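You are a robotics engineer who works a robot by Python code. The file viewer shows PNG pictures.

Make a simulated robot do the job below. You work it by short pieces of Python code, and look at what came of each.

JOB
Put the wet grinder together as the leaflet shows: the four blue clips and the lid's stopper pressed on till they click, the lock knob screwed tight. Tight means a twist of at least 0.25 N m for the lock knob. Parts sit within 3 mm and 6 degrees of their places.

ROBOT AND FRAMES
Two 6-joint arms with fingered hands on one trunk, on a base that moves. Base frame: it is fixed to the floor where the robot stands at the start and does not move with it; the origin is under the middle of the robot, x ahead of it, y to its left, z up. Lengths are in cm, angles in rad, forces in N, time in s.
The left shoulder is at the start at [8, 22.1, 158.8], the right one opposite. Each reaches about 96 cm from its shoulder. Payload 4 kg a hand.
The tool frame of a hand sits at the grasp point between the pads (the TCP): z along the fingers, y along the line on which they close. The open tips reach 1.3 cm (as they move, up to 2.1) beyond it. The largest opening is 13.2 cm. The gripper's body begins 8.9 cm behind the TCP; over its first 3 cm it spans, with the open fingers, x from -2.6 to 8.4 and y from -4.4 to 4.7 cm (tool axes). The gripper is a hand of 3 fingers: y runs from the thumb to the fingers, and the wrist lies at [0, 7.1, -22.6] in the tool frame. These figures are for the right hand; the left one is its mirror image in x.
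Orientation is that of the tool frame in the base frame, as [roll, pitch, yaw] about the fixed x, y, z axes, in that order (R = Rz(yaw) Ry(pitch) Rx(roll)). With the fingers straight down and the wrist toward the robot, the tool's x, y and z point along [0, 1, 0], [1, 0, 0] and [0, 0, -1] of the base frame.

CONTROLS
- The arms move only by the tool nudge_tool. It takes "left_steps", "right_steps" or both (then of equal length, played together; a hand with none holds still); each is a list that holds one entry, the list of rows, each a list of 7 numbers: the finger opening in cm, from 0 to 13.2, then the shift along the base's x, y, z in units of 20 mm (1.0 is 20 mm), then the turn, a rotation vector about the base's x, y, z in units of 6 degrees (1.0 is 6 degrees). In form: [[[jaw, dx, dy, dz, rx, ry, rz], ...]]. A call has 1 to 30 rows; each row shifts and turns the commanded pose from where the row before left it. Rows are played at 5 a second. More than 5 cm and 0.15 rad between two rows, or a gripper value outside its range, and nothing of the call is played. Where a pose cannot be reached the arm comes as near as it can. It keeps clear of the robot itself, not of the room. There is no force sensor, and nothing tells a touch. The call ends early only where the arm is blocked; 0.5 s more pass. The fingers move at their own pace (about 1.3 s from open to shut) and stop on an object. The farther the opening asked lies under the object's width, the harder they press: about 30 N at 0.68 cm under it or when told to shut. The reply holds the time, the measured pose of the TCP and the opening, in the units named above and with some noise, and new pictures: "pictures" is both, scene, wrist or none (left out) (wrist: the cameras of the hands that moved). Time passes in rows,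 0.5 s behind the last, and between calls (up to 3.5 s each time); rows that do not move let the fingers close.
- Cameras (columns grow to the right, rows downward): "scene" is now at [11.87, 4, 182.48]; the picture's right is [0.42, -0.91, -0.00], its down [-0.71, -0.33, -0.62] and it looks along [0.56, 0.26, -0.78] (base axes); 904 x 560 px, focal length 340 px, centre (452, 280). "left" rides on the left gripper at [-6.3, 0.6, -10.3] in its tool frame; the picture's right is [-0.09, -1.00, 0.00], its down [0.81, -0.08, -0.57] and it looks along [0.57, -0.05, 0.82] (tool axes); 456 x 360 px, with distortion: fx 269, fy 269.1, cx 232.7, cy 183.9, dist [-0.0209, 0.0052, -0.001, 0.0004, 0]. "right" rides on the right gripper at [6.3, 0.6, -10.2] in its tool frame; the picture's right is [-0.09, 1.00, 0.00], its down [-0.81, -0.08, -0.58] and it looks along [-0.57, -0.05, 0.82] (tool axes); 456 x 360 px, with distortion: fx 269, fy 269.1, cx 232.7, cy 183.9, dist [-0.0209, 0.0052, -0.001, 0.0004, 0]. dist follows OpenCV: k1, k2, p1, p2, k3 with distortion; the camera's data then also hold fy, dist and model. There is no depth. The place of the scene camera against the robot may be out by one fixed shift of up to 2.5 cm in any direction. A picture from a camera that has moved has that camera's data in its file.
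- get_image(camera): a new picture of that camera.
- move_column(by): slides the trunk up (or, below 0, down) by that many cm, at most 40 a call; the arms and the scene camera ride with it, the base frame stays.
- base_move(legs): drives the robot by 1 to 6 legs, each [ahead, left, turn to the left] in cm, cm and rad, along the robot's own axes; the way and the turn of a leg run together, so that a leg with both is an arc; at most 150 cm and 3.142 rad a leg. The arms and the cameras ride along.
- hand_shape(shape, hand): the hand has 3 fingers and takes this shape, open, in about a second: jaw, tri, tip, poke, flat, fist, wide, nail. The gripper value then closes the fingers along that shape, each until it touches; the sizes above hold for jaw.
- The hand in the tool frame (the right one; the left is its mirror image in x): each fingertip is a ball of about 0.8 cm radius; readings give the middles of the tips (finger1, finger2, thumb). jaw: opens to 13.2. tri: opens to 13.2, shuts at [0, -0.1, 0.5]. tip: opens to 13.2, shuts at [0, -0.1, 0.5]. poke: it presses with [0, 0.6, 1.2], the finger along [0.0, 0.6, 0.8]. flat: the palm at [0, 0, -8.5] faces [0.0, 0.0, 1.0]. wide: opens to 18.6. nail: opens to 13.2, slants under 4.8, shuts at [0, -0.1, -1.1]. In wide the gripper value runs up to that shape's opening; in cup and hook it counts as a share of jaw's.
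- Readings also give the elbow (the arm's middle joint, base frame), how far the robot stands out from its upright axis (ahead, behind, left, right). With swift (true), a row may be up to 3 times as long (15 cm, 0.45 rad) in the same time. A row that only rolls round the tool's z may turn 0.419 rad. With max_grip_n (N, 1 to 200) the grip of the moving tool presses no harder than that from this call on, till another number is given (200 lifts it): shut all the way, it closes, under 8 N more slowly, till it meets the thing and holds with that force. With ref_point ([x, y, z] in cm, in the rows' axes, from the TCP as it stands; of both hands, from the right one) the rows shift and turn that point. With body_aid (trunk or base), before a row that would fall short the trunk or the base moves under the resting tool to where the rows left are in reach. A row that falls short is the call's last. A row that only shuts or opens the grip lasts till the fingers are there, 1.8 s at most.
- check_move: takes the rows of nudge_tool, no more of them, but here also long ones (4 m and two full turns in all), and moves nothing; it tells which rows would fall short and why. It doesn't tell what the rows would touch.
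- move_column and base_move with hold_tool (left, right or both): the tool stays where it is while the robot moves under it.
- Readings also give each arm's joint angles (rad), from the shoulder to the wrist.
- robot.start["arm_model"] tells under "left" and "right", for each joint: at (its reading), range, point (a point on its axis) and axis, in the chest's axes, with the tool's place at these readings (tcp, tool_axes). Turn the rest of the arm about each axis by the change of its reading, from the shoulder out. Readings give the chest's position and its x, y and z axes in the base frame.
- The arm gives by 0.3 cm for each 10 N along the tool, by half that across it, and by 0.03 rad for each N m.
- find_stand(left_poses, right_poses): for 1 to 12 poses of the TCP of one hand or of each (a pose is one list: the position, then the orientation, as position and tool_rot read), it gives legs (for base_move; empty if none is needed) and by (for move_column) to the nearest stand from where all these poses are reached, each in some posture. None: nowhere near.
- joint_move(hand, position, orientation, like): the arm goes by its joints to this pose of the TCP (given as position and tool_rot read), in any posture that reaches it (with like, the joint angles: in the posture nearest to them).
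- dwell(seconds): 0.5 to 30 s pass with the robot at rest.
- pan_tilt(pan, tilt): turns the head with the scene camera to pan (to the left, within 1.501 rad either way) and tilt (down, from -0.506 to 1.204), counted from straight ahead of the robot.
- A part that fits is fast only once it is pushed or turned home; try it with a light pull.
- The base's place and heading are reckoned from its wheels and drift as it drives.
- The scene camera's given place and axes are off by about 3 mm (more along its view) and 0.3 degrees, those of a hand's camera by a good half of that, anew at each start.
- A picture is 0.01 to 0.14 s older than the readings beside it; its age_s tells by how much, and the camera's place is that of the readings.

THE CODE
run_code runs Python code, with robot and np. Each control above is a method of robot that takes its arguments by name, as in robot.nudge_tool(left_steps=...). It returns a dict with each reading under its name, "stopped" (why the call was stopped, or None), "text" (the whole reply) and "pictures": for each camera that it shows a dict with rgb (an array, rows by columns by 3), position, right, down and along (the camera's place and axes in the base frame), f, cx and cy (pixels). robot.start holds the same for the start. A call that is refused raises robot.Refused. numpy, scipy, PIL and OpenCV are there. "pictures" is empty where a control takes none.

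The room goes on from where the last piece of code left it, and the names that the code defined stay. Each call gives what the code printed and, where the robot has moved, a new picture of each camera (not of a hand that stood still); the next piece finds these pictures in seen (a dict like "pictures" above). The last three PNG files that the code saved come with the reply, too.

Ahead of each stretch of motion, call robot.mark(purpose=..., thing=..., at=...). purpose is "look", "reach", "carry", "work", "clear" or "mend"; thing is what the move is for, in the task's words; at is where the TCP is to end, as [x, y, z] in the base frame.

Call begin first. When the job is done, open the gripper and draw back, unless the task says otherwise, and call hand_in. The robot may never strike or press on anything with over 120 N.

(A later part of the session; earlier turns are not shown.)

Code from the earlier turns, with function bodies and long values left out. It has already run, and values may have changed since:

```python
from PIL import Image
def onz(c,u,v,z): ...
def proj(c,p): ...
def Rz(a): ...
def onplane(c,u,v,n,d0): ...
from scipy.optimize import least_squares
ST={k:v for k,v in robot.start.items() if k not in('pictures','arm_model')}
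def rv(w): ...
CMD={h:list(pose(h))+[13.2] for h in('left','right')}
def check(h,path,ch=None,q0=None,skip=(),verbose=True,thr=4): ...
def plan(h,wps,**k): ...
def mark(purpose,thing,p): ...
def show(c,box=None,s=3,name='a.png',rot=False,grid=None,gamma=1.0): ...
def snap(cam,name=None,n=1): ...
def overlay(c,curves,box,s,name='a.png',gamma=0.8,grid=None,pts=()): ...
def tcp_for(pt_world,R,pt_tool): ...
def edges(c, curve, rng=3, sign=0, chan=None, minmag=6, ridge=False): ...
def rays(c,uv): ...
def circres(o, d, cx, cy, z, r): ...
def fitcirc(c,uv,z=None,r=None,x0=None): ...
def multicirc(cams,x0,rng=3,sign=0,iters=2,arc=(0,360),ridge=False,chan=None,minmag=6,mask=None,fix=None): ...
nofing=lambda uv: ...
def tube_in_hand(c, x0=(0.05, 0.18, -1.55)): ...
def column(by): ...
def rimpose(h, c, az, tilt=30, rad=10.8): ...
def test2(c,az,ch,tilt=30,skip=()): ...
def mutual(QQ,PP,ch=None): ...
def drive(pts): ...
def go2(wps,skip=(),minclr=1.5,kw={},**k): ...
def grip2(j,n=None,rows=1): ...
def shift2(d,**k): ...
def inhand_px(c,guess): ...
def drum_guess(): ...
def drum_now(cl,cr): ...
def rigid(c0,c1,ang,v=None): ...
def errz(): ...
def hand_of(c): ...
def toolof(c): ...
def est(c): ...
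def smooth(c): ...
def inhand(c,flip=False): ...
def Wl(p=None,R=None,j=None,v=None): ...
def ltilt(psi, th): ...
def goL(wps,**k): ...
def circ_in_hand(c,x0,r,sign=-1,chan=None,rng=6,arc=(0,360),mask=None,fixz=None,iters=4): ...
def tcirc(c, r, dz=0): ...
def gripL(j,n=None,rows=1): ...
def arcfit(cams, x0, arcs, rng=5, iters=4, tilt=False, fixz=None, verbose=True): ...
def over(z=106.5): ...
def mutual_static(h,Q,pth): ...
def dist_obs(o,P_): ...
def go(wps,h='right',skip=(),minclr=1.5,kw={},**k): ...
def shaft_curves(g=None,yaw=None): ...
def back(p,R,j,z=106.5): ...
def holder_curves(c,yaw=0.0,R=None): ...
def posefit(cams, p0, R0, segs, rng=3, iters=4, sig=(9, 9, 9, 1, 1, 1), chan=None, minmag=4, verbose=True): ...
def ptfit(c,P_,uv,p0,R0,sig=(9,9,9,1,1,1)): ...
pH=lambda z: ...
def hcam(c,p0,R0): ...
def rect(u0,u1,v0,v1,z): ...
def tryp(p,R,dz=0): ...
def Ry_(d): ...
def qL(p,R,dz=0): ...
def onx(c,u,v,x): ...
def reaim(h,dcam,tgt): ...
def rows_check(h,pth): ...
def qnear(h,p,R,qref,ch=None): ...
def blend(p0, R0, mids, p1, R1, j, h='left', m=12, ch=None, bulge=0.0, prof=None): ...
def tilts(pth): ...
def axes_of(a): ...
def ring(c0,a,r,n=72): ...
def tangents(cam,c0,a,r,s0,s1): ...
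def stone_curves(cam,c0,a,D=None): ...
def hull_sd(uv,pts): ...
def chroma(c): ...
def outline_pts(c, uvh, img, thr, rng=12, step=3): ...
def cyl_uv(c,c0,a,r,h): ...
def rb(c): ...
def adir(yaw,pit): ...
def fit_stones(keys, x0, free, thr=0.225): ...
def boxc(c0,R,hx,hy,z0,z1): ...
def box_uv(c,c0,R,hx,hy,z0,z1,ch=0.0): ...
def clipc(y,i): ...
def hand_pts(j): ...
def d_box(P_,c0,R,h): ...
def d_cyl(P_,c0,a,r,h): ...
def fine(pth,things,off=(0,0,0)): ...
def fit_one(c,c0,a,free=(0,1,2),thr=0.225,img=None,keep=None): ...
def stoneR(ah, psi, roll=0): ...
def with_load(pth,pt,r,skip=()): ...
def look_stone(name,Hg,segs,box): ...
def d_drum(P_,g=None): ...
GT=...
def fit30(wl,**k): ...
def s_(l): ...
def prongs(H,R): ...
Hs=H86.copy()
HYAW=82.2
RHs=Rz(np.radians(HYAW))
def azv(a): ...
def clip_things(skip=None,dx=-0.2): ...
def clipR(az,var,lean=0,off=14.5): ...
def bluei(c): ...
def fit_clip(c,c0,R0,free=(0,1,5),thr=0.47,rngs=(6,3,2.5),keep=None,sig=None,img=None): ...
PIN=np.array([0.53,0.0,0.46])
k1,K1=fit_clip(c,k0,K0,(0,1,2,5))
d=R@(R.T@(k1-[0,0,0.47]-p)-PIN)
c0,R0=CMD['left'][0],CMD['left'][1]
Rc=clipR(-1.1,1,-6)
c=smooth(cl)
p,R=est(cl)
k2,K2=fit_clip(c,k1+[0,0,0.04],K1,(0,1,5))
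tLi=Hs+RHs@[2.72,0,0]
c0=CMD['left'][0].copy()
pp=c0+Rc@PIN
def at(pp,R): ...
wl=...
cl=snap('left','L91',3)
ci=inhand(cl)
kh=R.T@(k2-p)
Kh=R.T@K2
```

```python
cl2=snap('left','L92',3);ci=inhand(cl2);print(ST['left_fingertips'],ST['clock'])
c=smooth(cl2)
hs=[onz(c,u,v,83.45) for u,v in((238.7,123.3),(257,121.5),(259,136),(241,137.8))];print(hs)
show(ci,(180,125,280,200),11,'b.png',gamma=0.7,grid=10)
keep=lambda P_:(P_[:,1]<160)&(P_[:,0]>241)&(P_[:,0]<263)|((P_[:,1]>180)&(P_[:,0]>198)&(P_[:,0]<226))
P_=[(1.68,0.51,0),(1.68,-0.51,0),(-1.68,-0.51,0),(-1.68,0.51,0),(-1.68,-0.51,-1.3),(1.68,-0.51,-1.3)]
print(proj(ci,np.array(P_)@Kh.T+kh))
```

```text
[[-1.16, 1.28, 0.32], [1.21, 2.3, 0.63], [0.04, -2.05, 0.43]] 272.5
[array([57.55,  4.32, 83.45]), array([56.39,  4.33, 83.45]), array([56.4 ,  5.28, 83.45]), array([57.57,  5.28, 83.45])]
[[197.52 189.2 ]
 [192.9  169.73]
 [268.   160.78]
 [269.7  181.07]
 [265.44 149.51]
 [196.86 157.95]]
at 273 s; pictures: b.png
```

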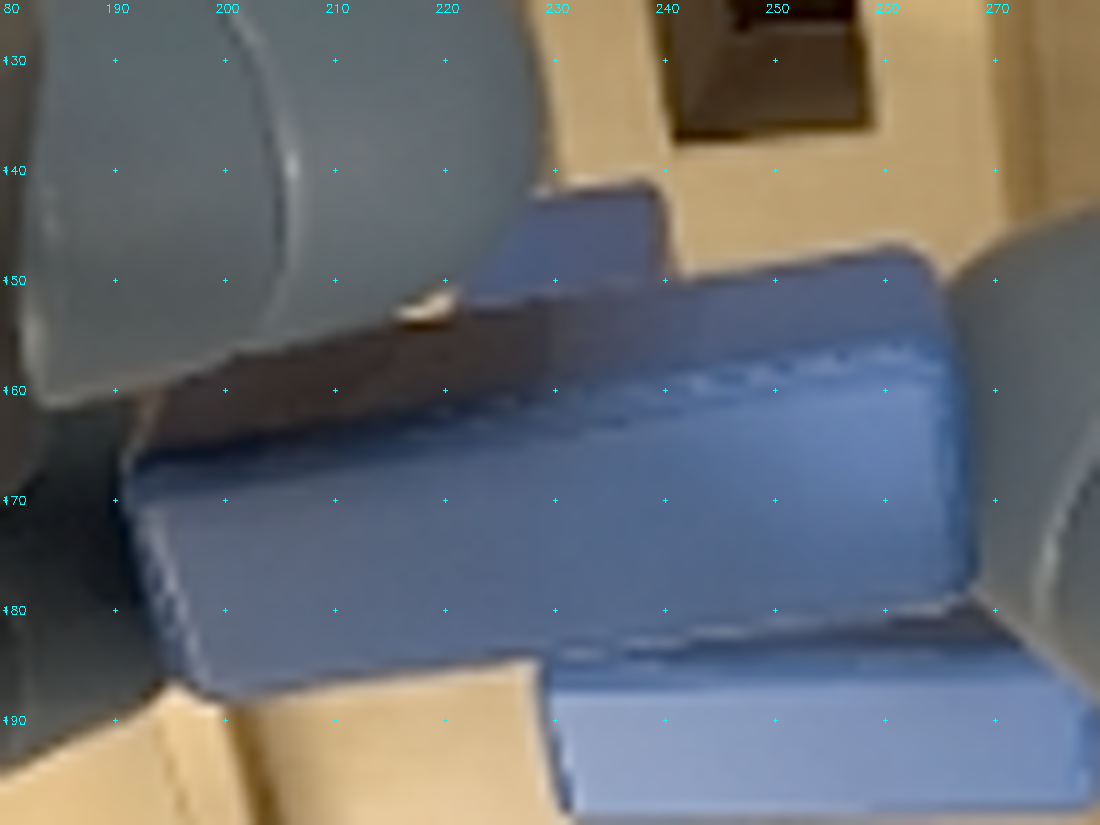

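```python
def cfit(ci,kh,Kh,sig=(0.3,0.3,0.05,0.02,0.03,0.05),s=-1,rng=3):
    sg=[((-1.4,-s*0.46,-0.03),(1.4,-s*0.46,-0.03),0),((-1.4,s*0.48,-1.25),(-0.6,s*0.48,-1.25),0),((0.6,s*0.48,-1.25),(1.4,s*0.48,-1.25),0),((-1.65,-0.35,-0.05),(-1.65,0.35,-0.05),0),((1.65,-0.35,-0.05),(1.65,0.35,-0.05),0)]
    return posefit([ci],kh,Kh,sg,rng=rng,sig=sig,minmag=2)
kh2,Kh2=cfit(ci,kh+[-0.07,0.04,0],Kh)
cc=hcam(ci,kh2,Kh2)
for uv in((239.2,141),(241,150),(221.5,152)):
    print([np.round(onplane(cc,*uv,np.array([0,1.,0]),y),2) for y in(-0.35,-0.42,-0.5)])
def clip_curves(k,K,tl=1.7): return boxc(k,K,1.66,0.49,-1.27,0)+boxc(k,K,0.5,0.4,-1.27-tl,-1.27)[1:]
overlay(ci,clip_curves(kh2,Kh2),(180,125,280,200),11,'a.png',gamma=0.7);print(Kh2)
```

```text
posefit [ 0.48  0.09 -0.11] turn [ 0.02 -0.03 -0.7 ] n 31 med 0.13
[array([-0.44, -0.35, -3.36]), array([-0.45, -0.42, -3.17]), array([-0.46, -0.5 , -2.95])]
[array([-0.53, -0.35, -2.02]), array([-0.54, -0.42, -1.85]), array([-0.55, -0.5 , -1.65])]
[array([ 0.48, -0.35, -2.11]), array([ 0.46, -0.42, -1.93]), array([ 0.43, -0.5 , -1.74])]
[[ 0.24  0.96 -0.1 ]
 [ 0.97 -0.24  0.03]
 [ 0.01 -0.1  -0.99]]
at 273 s; pictures: a.png
```

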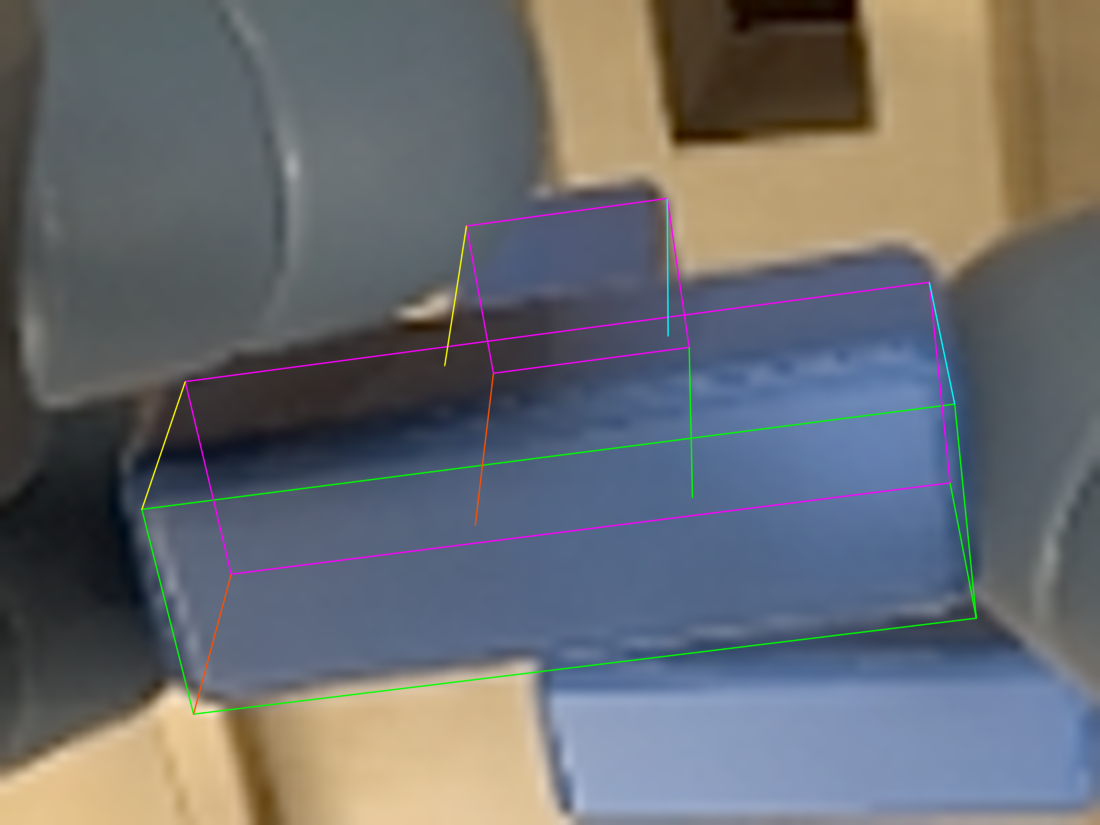

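```python
def hullfit(ci,pts,k,K,sig=(0.5,0.5,0.06,0.02,0.02,0.1)):
    pts=np.array(pts,float);sig=np.array(sig)
    f=lambda x:np.r_[hull_sd(box_uv(ci,k+x[:3],rv(x[3:])@K,1.68,0.51,-1.3,0,0.1),pts)/0.5,x/sig]
    s=least_squares(f,np.zeros(6));x=s.x;print('hull',k+x[:3],np.degrees(x[3:]),np.round(s.fun[:-6]*0.5,1));return k+x[:3],rv(x[3:])@K
pts=[(215,153.7),(225,152.6),(245,149.6),(258,147.3),(263,147.5),(265,150),(267,160),(268.3,172),(268,177.5),(262,179.8),(250,181.4),(226,184.6),(212,186.5),(201,188),(195,186),(193,178),(190.8,168),(193,161)]
kh2,Kh2=hullfit(ci,pts,kh,Kh)
cc=hcam(ci,kh2,Kh2)
for uv in((239.2,141),(241,150),(221.5,152)):
    print([np.round(onplane(cc,*uv,np.array([0,1.,0]),y),2) for y in(-0.3,-0.35,-0.42,-0.5)])
overlay(ci,clip_curves(kh2,Kh2,1.5),(180,125,280,200),11,'a.png',gamma=0.7);print(Kh2)
```

```text
hull [ 0.26  0.14 -0.36] [-1.08 -2.69 -1.35] [ 0.7  0.4  0.4  0.8  0.5  0.3  0.1  0.1  0.4  0.7  0.7  0.6  0.6  0.6  0.1 -0.2  0.8  0.6]
[array([-0.5 , -0.3 , -2.85]), array([-0.5 , -0.35, -2.73]), array([-0.51, -0.42, -2.56]), array([-0.52, -0.5 , -2.37])]
[array([-0.57, -0.3 , -1.72]), array([-0.58, -0.35, -1.61]), array([-0.58, -0.42, -1.46]), array([-0.59, -0.5 , -1.29])]
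[array([ 0.4 , -0.3 , -1.82]), array([ 0.38, -0.35, -1.71]), array([ 0.36, -0.42, -1.56]), array([ 0.34, -0.5 , -1.38])]
[[ 0.26  0.97 -0.05]
 [ 0.97 -0.26  0.01]
 [-0.   -0.05 -1.  ]]
at 273 s; pictures: a.png
```

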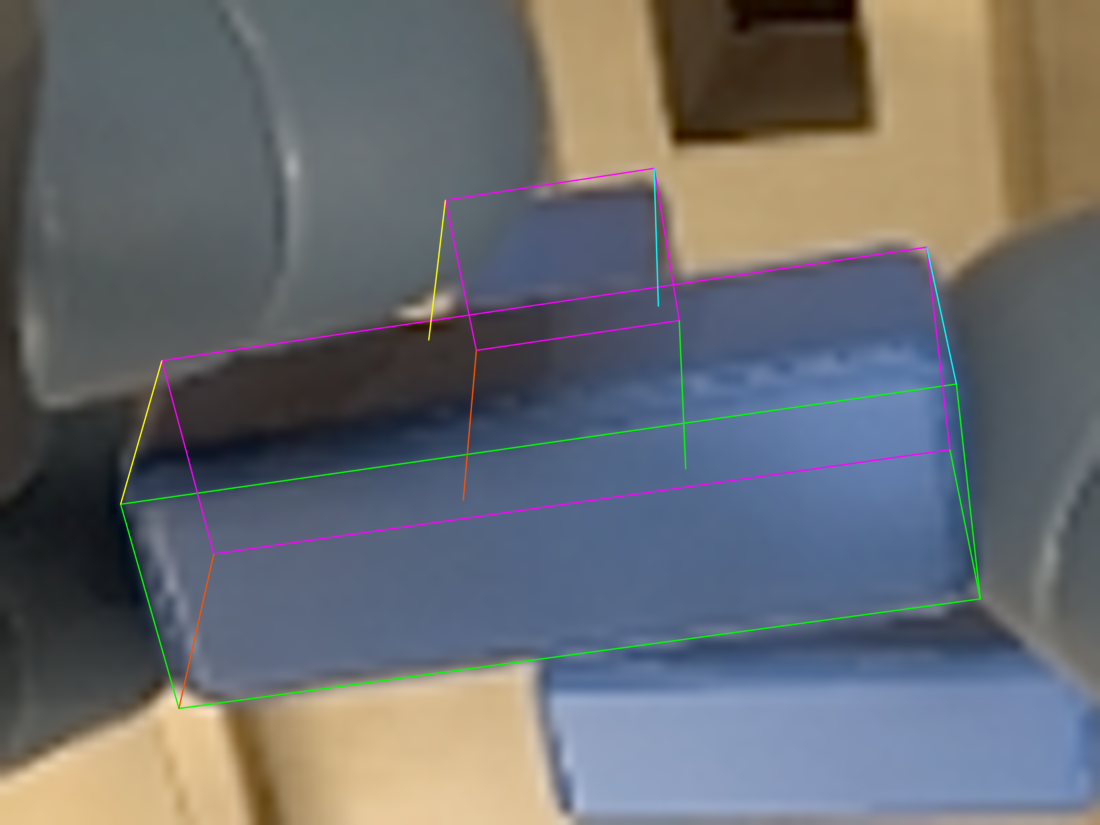

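```python
CLEFT=[1,2,3]
kh2,Kh2=hullfit(ci,pts,kh,Kh,sig=(0.5,0.5,0.005,0.005,0.005,0.1))
def Kt(az): return Rz(np.radians(az))
def hand_for(ktop,K,kh,Kh): R=K@Kh.T;return ktop-R@kh,R
def gt_update():
    GT['stones']=lambda P_:np.minimum(*[d_cyl(P_,np.r_[(Hs+s*5.9*RHs[:,0])[:2],92.75],RHs[:,0],2.88,2.4) for s in(1,-1)])
    GT['forks']=lambda P_:np.min([d_box(P_,Hs+RHs@[u,0,-2.55],RHs,[0.43,1.8,2.5]) for u in(2.68,-2.68,9.08,-9.08)],axis=0)
gt_update()
def hand_pts2(tips):
    # as hand_pts, but each finger bent to its own tip
    N,Pp,Rr=[],[],[]
    for nm,t in zip(('f-','f+','th'),tips):
        n,P_,r=hand_pts(2*(abs(t[1])-0.8));m=np.array([k==nm for k in n]);Pp.append(P_[m]+[0,0,t[2]-0.48]);Rr.append(r[m]);N+=[nm]*m.sum()
    m=np.array([k in('cam','palm') for k in n]);return N+[k for k in n if k in('cam','palm')],np.vstack(Pp+[P_[m]]),np.concatenate(Rr+[r[m]])
def fine2(p,R,tips,things):
    nm,Pt,r=hand_pts2(tips);Pw=Pt@R.T+p;return {k:(round(float((f(Pw)-r).min()),2),nm[(f(Pw)-r).argmin()]) for k,f in things.items()}
seat=Hs+RHs@[2.72,0,1.22]
pf,Rg=hand_for(seat,Kt(HYAW+90),kh2,Kh2);print(pf,tryp(pf,Rg));print(fine2(pf,Rg,ST['left_fingertips'],GT))
hovp=pf+[0,0,2.7]+RHs@[0.1,0,0]-[0.28,0.03,0.18]
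c0=CMD['left'][0].copy();topp=hovp+[0,0.5,7.5]
wl=blend(c0,CMD['left'][1],[(58.5,1,97),(62,-21,109),(62,-50,109)],topp,Rg,2.3,bulge=-0.25,prof=lambda t:t**0.8)+[Wl(hovp+[0,0,3],Rg,2.3,2.2),Wl(hovp,Rg,2.3,1.5)]
pth=plan('left',wl,n=30);Q,e,w=check('left',pth);print(tilts(pth),mutual_static('left',Q,pth));with_load(pth,np.array([0.5,0,1.5]),2.0);print(fit30(wl))
```

```text
hull [ 0.37  0.13 -0.12] [-0.21 -0.35 -1.18] [1.2 0.8 1.  1.4 1.3 0.9 0.9 0.9 1.2 1.3 1.3 1.3 1.4 1.4 1.  0.9 1.5 1.6]
[ 62.53 -60.18  96.92] [([-0.35, 0.68, 0.76, -0.5, -0.95, -2.42], 0.58, 5)]
{'drum': (3.04, 'f-'), 'shaft': (1.64, 'th'), 'hub': (-0.18, 'f+'), 'rails': (3.93, 'f+'), 'forks': (-0.1, 'f+'), 'stones': (0.36, 'f-')}
left rows 30 ikerr 0.00@26 margins [0.88 1.11 0.48 2.39 0.08 0.4 ] maxdq 0.16 qend [-0.36  0.65  0.89 -0.47 -1.04 -2.48] {'clips': (2.6, 'tip', 0), 'wipers': (3.6, 'tip', 1), 'shaft': (1.5, 'tip', 29), 'gdrum': (3.5, 'fing', 29)}
[14. 21. 24. 25. 24. 19. 13.  6.  5.  5.] (np.float64(11.1), 'wrist', 'tip', 26)
load {'cup': 3.1, 'shaft': -0.2, 'gdrum': 2.4, 'clips': 0.9, 'wipers': 2.8}
free rows 34 in 30: step 3.446676793336223 0.14065040109463028
True
at 273 s; pictures: none, as the robot has not moved
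```

```python
r=goL(wl,n=30,minclr=1.0)
cl=snap('left','L93',3);cr=snap('right','R93',3);c=smooth(cl);p,R=est(cl);print(ST['left_fingertips'])
def hcur(H,R): h=holder_curves(H,R=R);return h[:4]+h[8:10]+prongs(H,R)
overlay(c,hcur(Hs,RHs)+clip_curves(p+R@kh2,R@Kh2,1.8),(130,60,330,260),5,'a.png',gamma=0.7,grid=20)
print(RHs.T@(p+R@kh2-Hs))
show(cr,(190,130,300,240),9,'b.png',gamma=0.9)
```

```text
left rows 30 ikerr 0.00@26 margins [0.88 1.11 0.48 2.39 0.08 0.4 ] maxdq 0.16 qend [-0.36  0.65  0.89 -0.47 -1.04 -2.48] {'clips': (2.6, 'tip', 0), 'wipers': (3.6, 'tip', 1), 'shaft': (1.5, 'tip', 29), 'gdrum': (3.5, 'fing', 29)}
left at [ 62.64 -59.97  99.64] err [0.38 0.14 0.2 ] rot [ 0.26 -0.02  0.01] jaw 2.51 t 280.0
[[-1.16, 1.28, 0.32], [1.17, 2.3, 0.49], [0.04, -2.05, 0.43]]
[2.99 0.04 3.91]
at 280 s; pictures: scene, left, a.png, b.png
```

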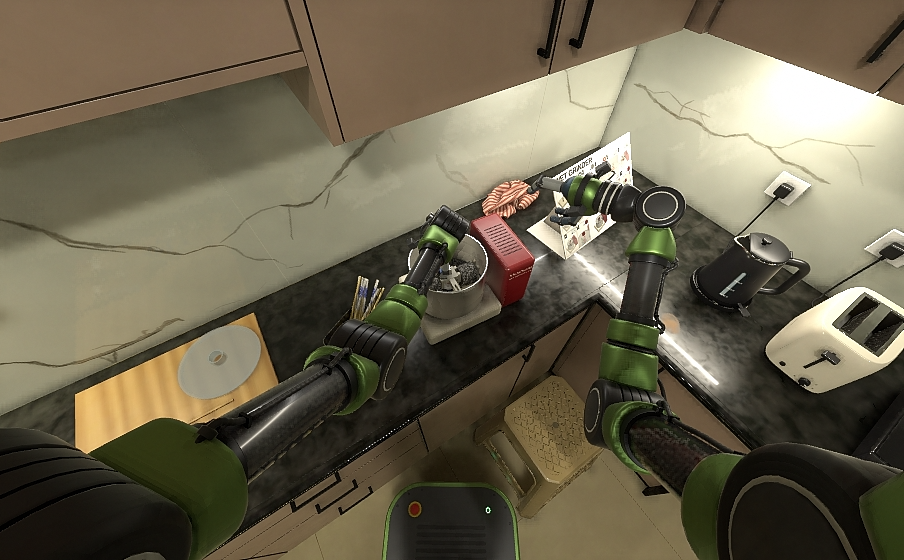

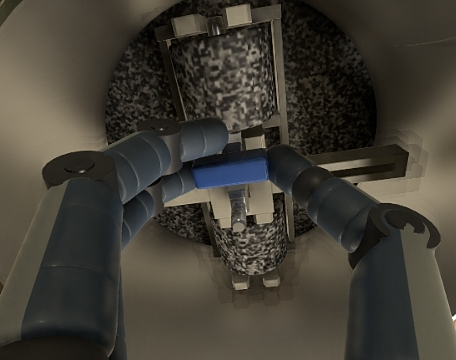

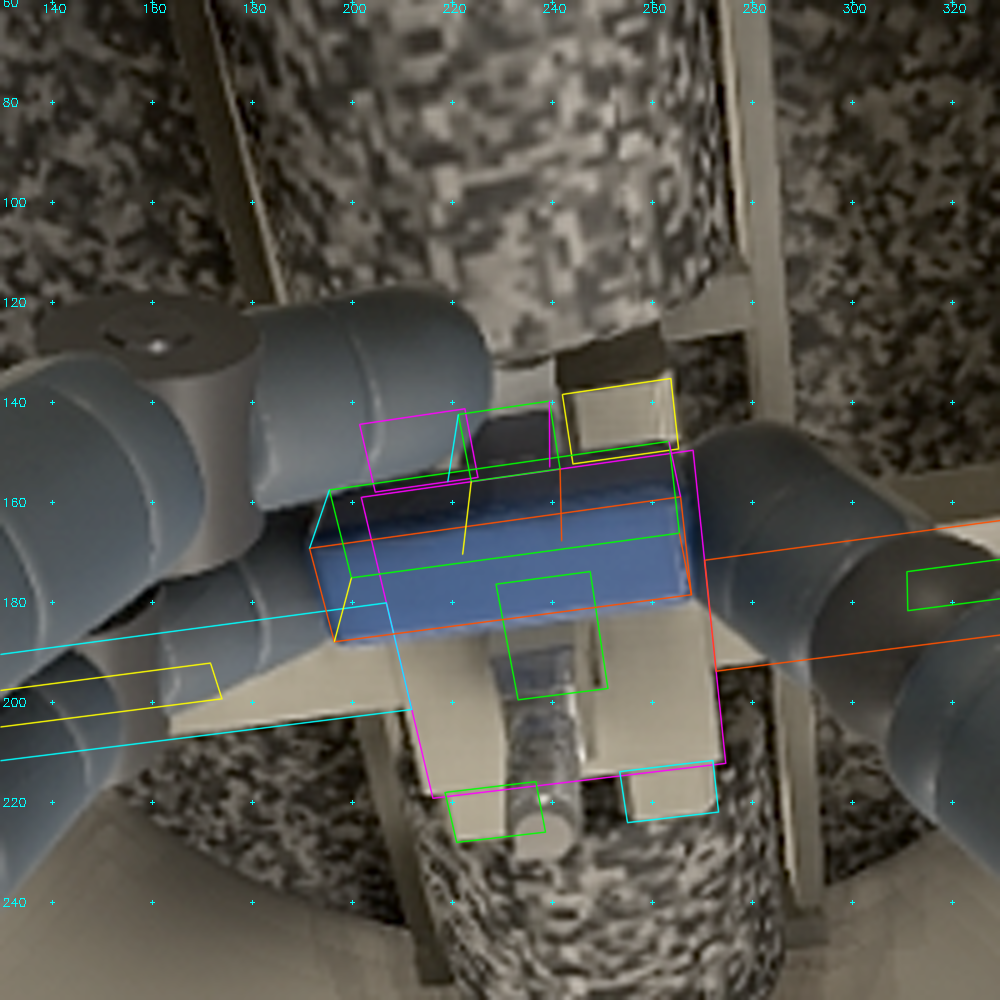

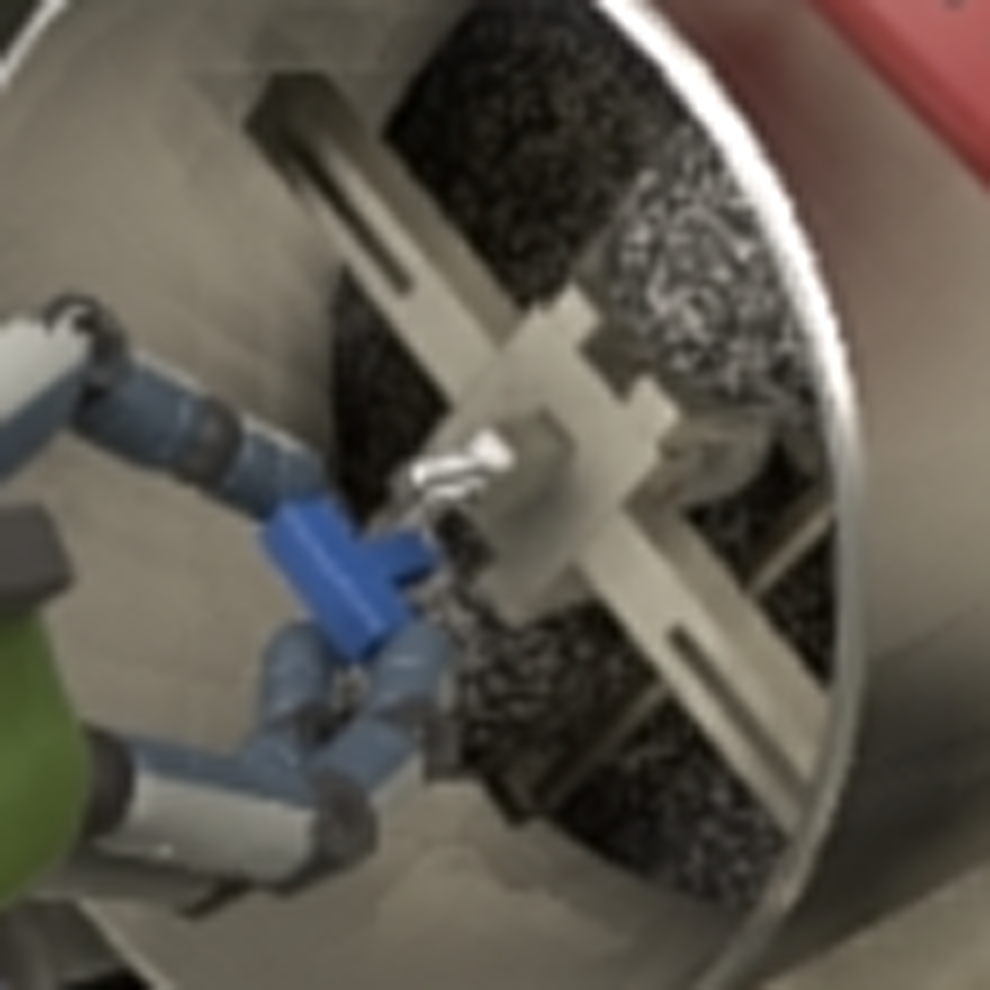

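```python
HSEG=[((-2.25,1.98,0),(-0.9,1.98,0),0),((-2.25,-1.98,0),(-0.9,-1.98,0),0),((-0.8,2.3,0),(-0.8,4.2,0),0),((-0.275,-4.6,0),(-0.275,-9,0),0),((0.275,-4.6,0),(0.275,-9,0),0),((-0.8,-5,0),(-0.8,-9.5,0),0),((9.45,0.85,0),(9.45,1.6,0),0),((9.45,-0.85,0),(9.45,-1.6,0),0),((-3.12,0.7,-.05),(-3.12,1.7,-.05),0),((-3.12,-0.7,-.05),(-3.12,-1.7,-.05),0)]
H93,R93=posefit([c],Hs,RHs,HSEG,rng=2,sig=(9,9,0.1,0.003,0.003,0.02))
cR=smooth(cr)
RSEG=[((0.8,2.3,0),(0.8,8.5,0),0),((-0.8,2.3,0),(-0.8,7.5,0),0),((0.8,-2.3,0),(0.8,-9.5,0),0),((-0.8,-2.3,0),(-0.8,-9.5,0),0),((-3.12,0.7,-.05),(-3.12,1.7,-.05),0),((-3.12,-0.7,-.05),(-3.12,-1.7,-.05),0),((-0.9,1.98,0),(-3,1.9,0),0),((-0.9,-1.98,0),(-3,-1.9,0),0),((0.9,1.98,0),(2.2,1.98,0),0)]
Hr,Rr_=posefit([cR],Hs+[-0.15,0,0],RHs,RSEG,rng=2,sig=(9,9,0.05,0.003,0.003,0.005))
hl=hcam(c,H93,R93);hr=hcam(cR,Hr,Rr_)
kk=R93.T@(p+R@kh2-H93);KK=R93.T@R@Kh2;print(kk)
overlay(hr,hcur(np.zeros(3),np.eye(3))+clip_curves(kk,KK,1.8),(205,150,280,215),14,'a.png',gamma=0.9,grid=10)
overlay(hl,hcur(np.zeros(3),np.eye(3))+clip_curves(kk,KK,1.8),(180,120,290,235),9,'b.png',gamma=0.6)
```

```text
posefit [ 61.84 -63.1   95.81] turn [-0.    0.01 -0.08] n 102 med 0.11
posefit [ 61.77 -63.29  95.78] turn [ 0.01  0.03 -0.13] n 60 med 0.18
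[ 2.92 -0.02  3.88]
at 280 s; pictures: a.png, b.png
```

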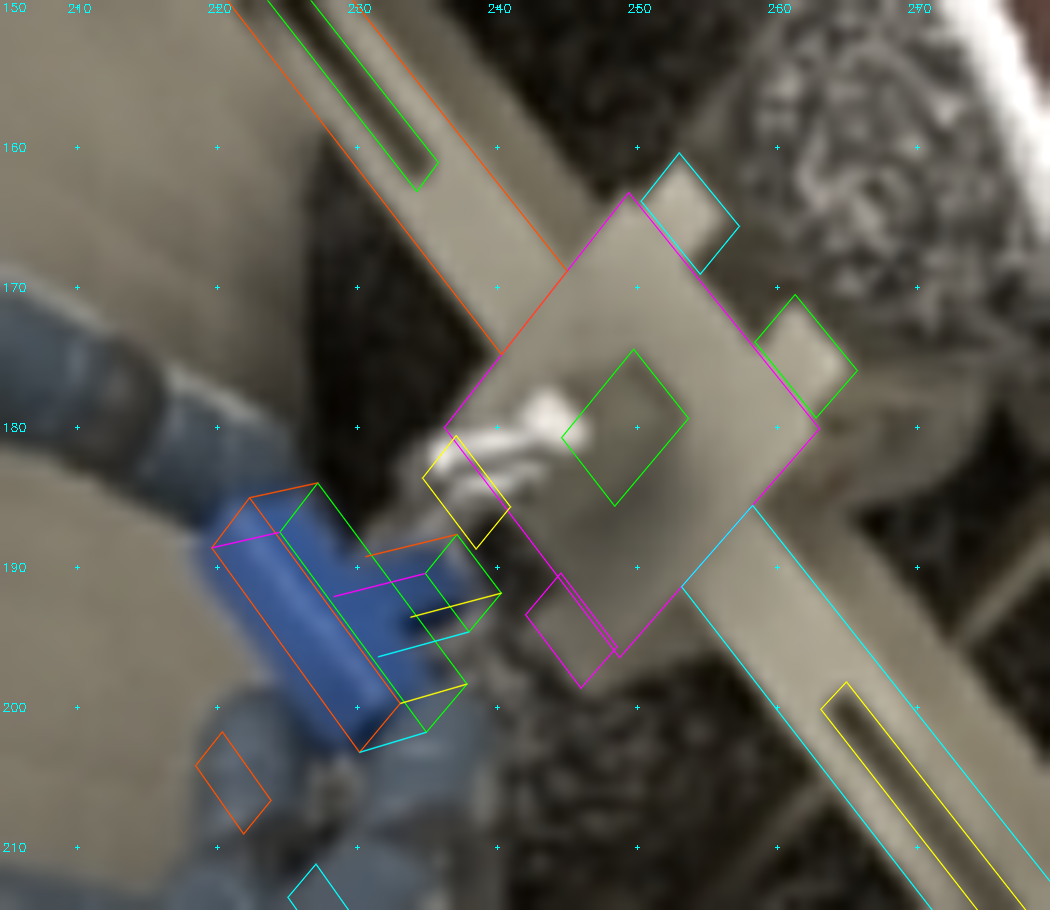

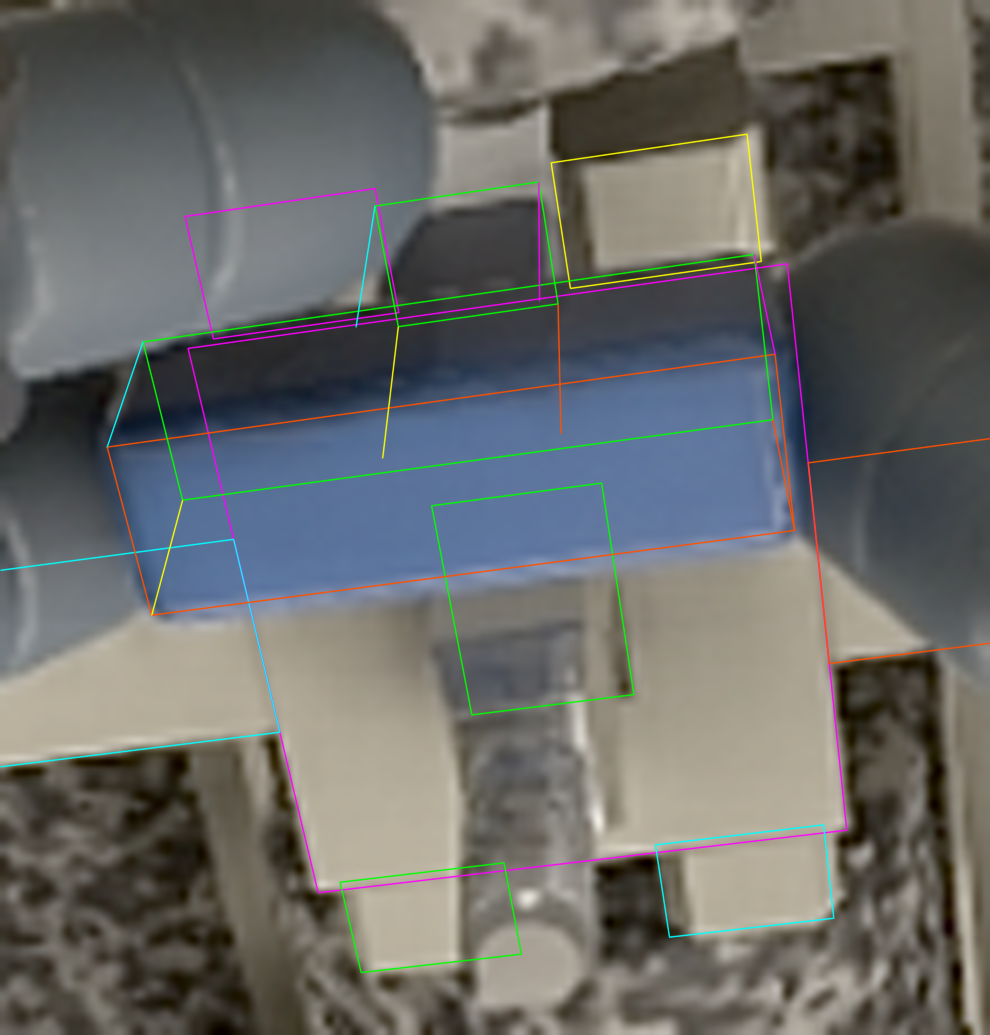

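```python
def tongue_uv(c,k,K,tw,tt,h,tl): return box_uv(c,k,K,tw,tt,-h-tl,-h,0.06)
imgR=bluei(cr)
uvR=box_uv(hr,kk+[0.1,0,0.2],KK,1.7,0.53,-1.25,0,0.1)
show(hr,(212,178,246,210),28,'a.png',grid=2,gamma=0.8)
```

```text
at 280 s; pictures: a.png
```

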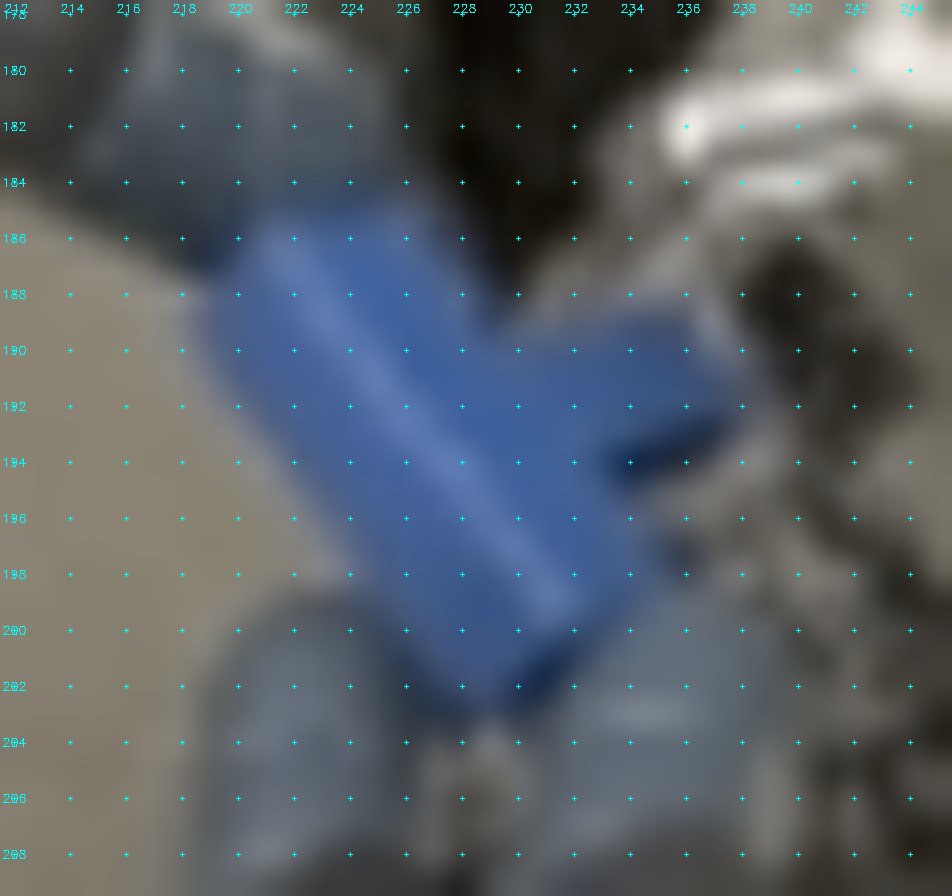

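```python
def line_d(c,a,b,pts):
    A,B=proj(c,np.array([a,b]));n=np.array([A[1]-B[1],B[0]-A[0]]);n/=np.linalg.norm(n);return (np.array(pts)-A)@n
pRb=np.array([(218.3,189.2),(220.4,193),(223.5,197),(226.5,201.3),(229,203.2),(219.6,186),(222.5,184.7),(225.6,184.5),(228.5,187.6),(235.3,196.3)])
pRt=np.array([(232,189.1),(235.5,188.1),(237.6,190),(238.7,192.2),(236,194.3),(233.9,195)])
pLt=np.array([(230,142),(237.5,141.2),(240,145),(240.8,149.5),(221.7,152)])
def f(x):
    k=kk+x[:3];K=rv(x[3:6])@KK;L,W,Hh,tl,tt=x[6:]
    e=lambda sx,sy:k+K@[sx,sy*(W-0.04),-0.04]
    return np.r_[hull_sd(box_uv(hl,k,K,L,W,-Hh,0,0.1),np.array(pts,float))/0.4,hull_sd(box_uv(hr,k,K,L,W,-Hh,0,0.1),pRb)/0.3,
      hull_sd(tongue_uv(hr,k,K,0.5,tt,Hh,tl),pRt[:5])/0.3,hull_sd(tongue_uv(hl,k,K,0.5,tt,Hh,tl),pLt[:4])/0.4,
      line_d(hr,e(-1,1),e(1,1),[(221.6,186.3),(226.5,192.8),(231.2,199)])/0.2,line_d(hl,e(-1,-1),e(1,-1),[(230,161.3),(258,156.8)])/0.6,x[3:6]/[0.05,0.05,0.05],(tt-0.4)/0.04]
s=least_squares(f,np.r_[0.1,0,0.2,0,0,0,1.7,0.53,1.25,1.4,0.4]);x=s.x
print(kk+x[:3],np.degrees(x[3:6]),x[6:],np.round(s.fun,1));print(KK)
k93=kk+x[:3];K93=rv(x[3:6])@KK;CD=x[6:].copy()
def clip_curves(k,K): return boxc(k,K,CD[0],CD[1],-CD[2],0)+boxc(k,K,0.5,CD[4],-CD[2]-CD[3],-CD[2])[1:]
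Image.fromarray(np.hstack([overlay(hr,clip_curves(k93,K93),(212,178,246,210),22,None),overlay(hl,clip_curves(k93,K93),(180,130,280,194),11,None,gamma=0.6)])).save('a.png')
print('in hand',R.T@(H93+R93@k93-p),R.T@R93@K93,'tongue tip',k93+K93@[0,0,-CD[2]-CD[3]])
```

```text
[ 3.06 -0.05  4.11] [-0.09  2.45  0.38] [1.68 0.58 1.26 1.7  0.46] [ 0.1 -0.9 -0.8  0.1 -0.6 -0.1  0.  -0.3 -0.7  0.1 -0.  -0.2 -0.3 -0.3  0.2 -0.  -1.   0.5  1.   1.6  1.1  1.5 -1.5  3.2  1.6  0.1  1.   1.8 -0.5
 -0.3  0.9  0.3 -2.5  0.7 -0.1 -0.9 -0.7  0.2 -0.2 -0.7  0.1  0.8 -0.   0.9  0.1  1.5]
[[-0. -1. -0.]
 [ 1. -0. -0.]
 [ 0. -0.  1.]]
in hand [ 0.2   0.15 -0.34] [[ 0.26  0.96 -0.13]
 [ 0.97 -0.26  0.04]
 [ 0.   -0.14 -0.99]] tongue tip [ 2.95 -0.05  1.16]
at 280 s; pictures: a.png
```

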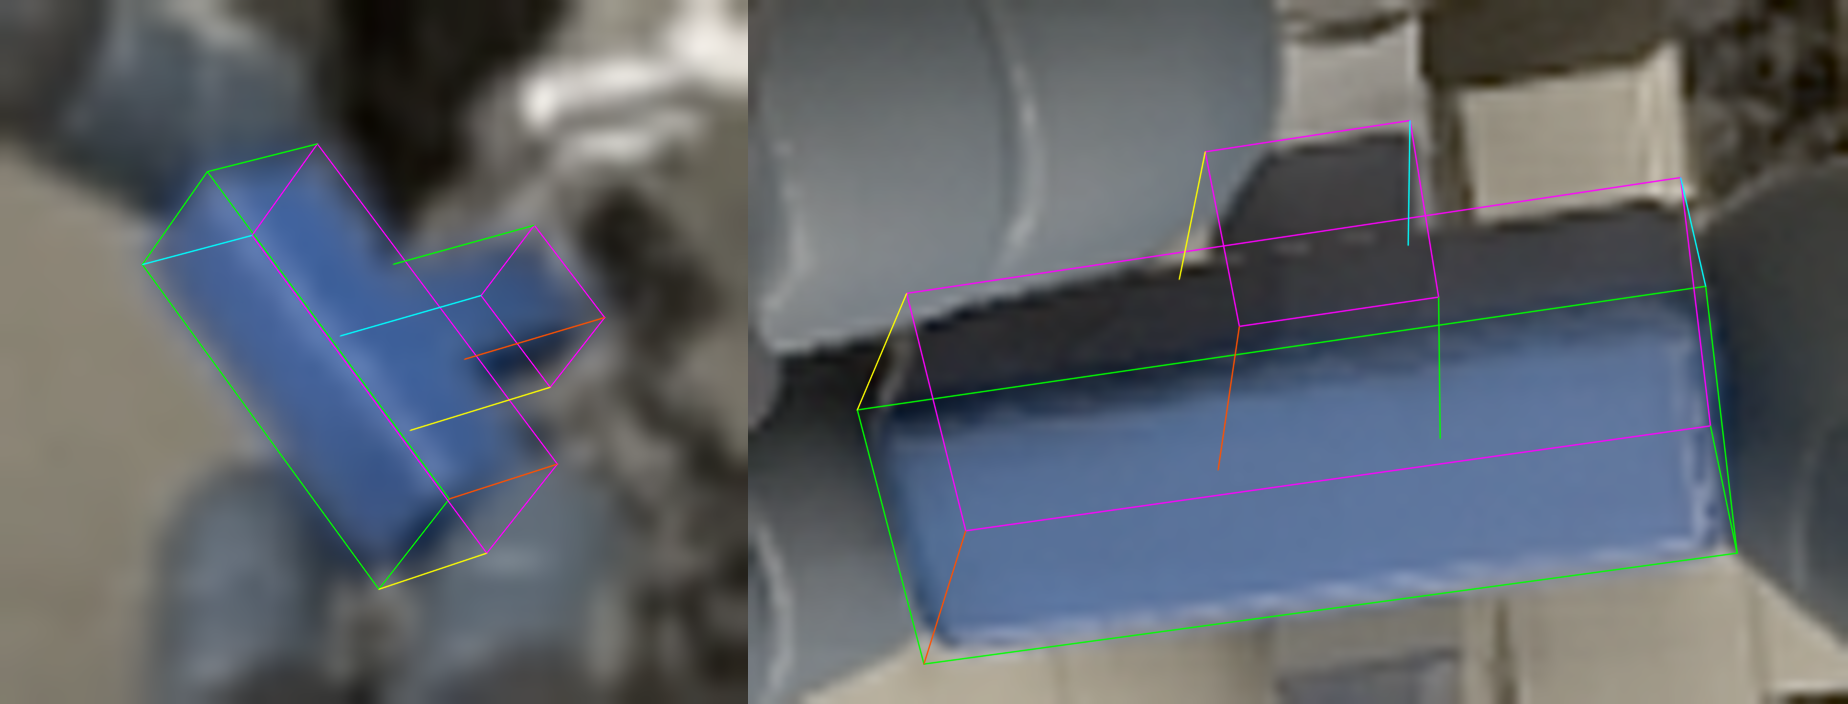

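```python
kh2=R.T@(H93+R93@(k93+[-0.03,0,-0.02])-p);Kh2=R.T@R93@rv([0,np.radians(1.2),np.radians(0.38)])@KK
d=RHs@np.array([-0.22,0.04,0]);c0=CMD['left'][0].copy()
r=goL([Wl(c0+d+[0,0,-0.6],None,None,0.4),Wl(c0+d+[0,0,-2.2],None,None,0.4)],skip=('gdrum','shaft'))
def look_clip(name,boxL=(180,120,290,235),boxR=(205,150,280,215),segs=None):
    cl=snap('left','L'+name,3);cr=snap('right','R'+name,3);c=smooth(cl);p,R=est(cl)
    H,RH_=posefit([c],H93,R93,segs or HSEG,rng=2.5,sig=(9,9,0.08,0.003,0.003,0.01))
    cR=smooth(cr);Hr_,Rr2=posefit([cR],Hr,Rr_,RSEG,rng=2,sig=(9,9,0.05,0.003,0.003,0.005))
    hl=hcam(c,H,RH_);hr=hcam(cR,Hr_,Rr2);k=RH_.T@(p+R@kh2-H);K=RH_.T@R@Kh2
    print('clip top in holder',k,'err',p-CMD['left'][0],ST['left_fingertips'])
    overlay(hl,hcur(np.zeros(3),np.eye(3))+clip_curves(k,K),boxL,int(950/(boxL[2]-boxL[0])),'a.png',gamma=0.6)
    overlay(hr,clip_curves(k,K),boxR,int(950/(boxR[2]-boxR[0])),'b.png',gamma=0.9)
    return hl,hr,k,K
hl,hr,k,K=look_clip('94',(170,120,300,260))
```

```text
left rows 9 ikerr 0.00@7 margins [1.51 1.5  0.77 2.37 0.97 0.52] maxdq 0.02 qend [-0.36  0.66  0.8  -0.49 -0.97 -2.43] {}
left at [ 62.59 -60.38  97.34] err [ 0.39 -0.06  0.1 ] rot [ 0.26 -0.02  0.01] jaw 2.52 t 282.2
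posefit [ 61.9  -63.2   95.79] turn [-0.01  0.   -0.07] n 89 med 0.14
posefit [ 61.86 -63.26  95.78] turn [ 0.01  0.03 -0.13] n 59 med 0.20
clip top in holder [ 2.71 -0.05  1.81] err [ 0.35 -0.    0.06] [[-1.16, 1.28, 0.32], [1.17, 2.3, 0.49], [0.04, -2.05, 0.43]]
at 282 s; pictures: scene, left, a.png, b.png
```

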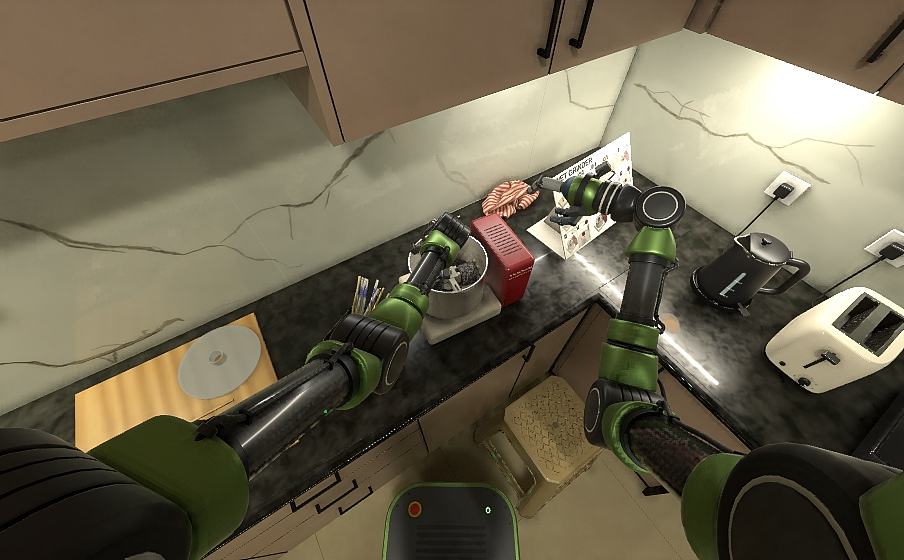

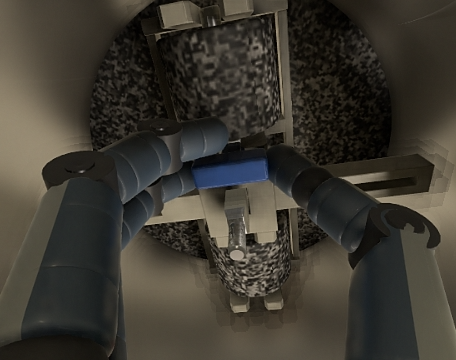

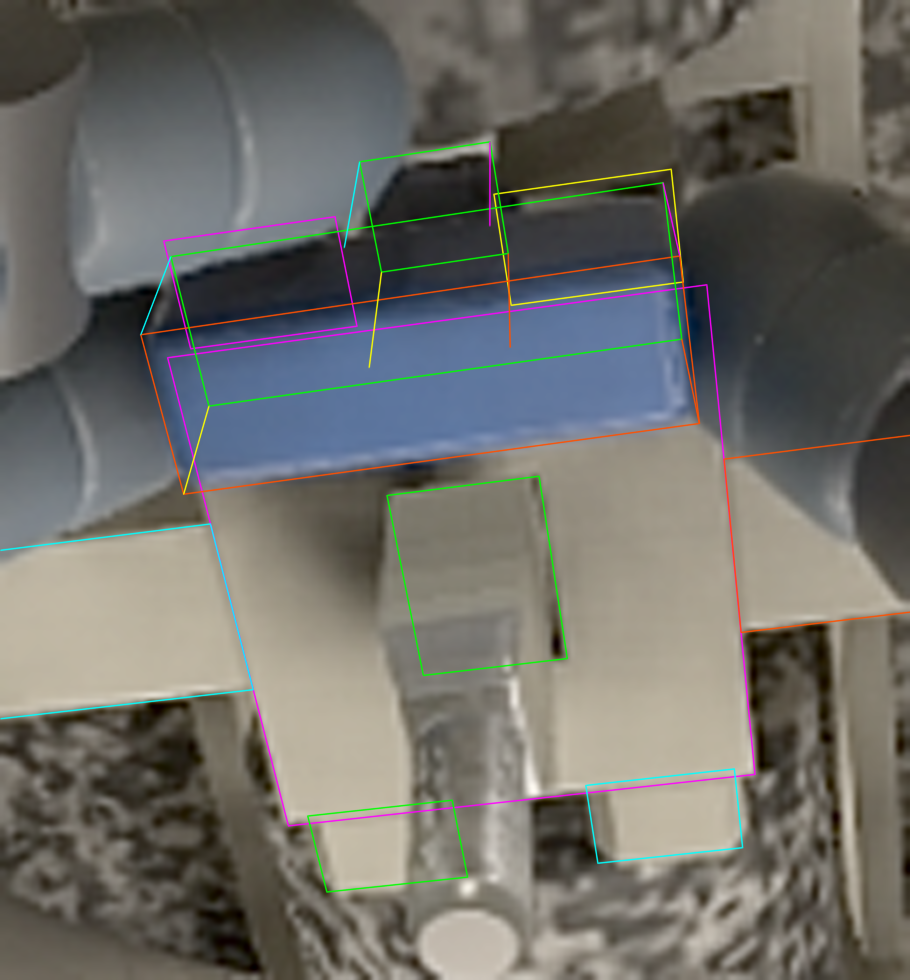

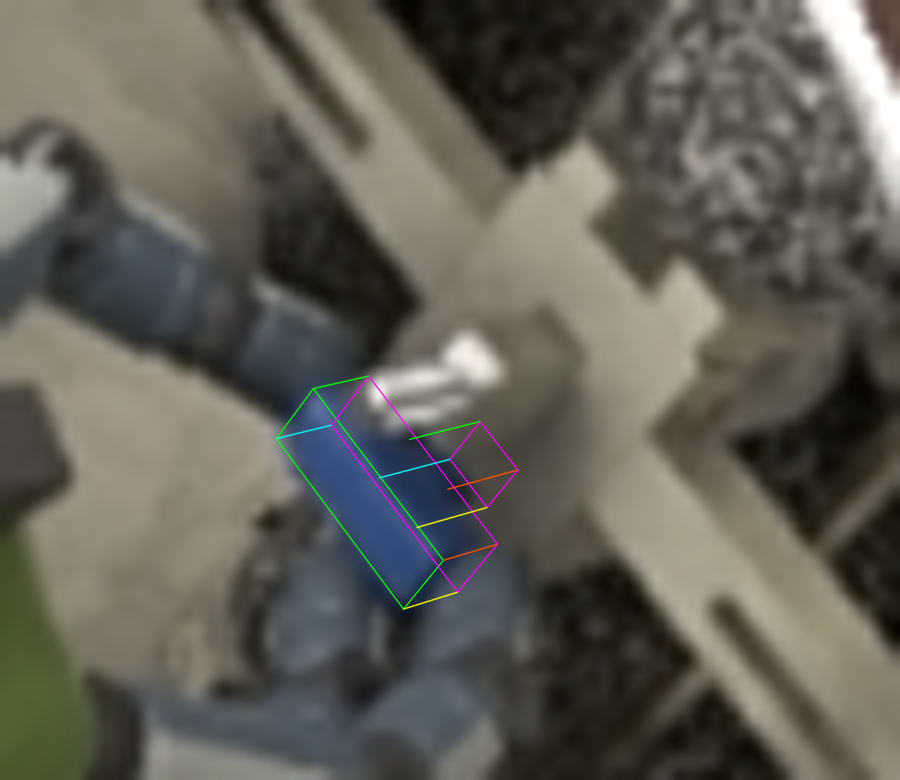

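```python
c0=CMD['left'][0].copy();mark('work','blue clip',c0+[0,0,-0.9])
r=goL([Wl(c0+[0,0,-0.75],None,None,0.25)],skip=('gdrum','shaft'))
hl,hr,k,K=look_clip('95',(170,120,300,260))
```

```text
left rows 6 ikerr 0.00@2 margins [1.51 1.49 0.73 2.36 1.04 0.57] maxdq 0.01 qend [-0.36  0.67  0.76 -0.5  -0.94 -2.42] {}
left at [ 62.55 -60.32  96.86] err [ 0.35 -0.    0.37] rot [ 0.31 -0.04 -0.05] jaw 2.54 t 283.6
posefit [ 61.89 -63.15  95.92] turn [-0.03  0.02 -0.04] n 83 med 0.17
posefit [ 61.81 -63.26  95.78] turn [ 0.01  0.03 -0.14] n 62 med 0.18
clip top in holder [2.74 0.01 1.24] err [0.28 0.08 0.37] [[-1.16, 1.28, 0.32], [1.17, 2.3, 0.49], [0.04, -2.05, 0.43]]
at 284 s; pictures: scene, left, a.png, b.png
```

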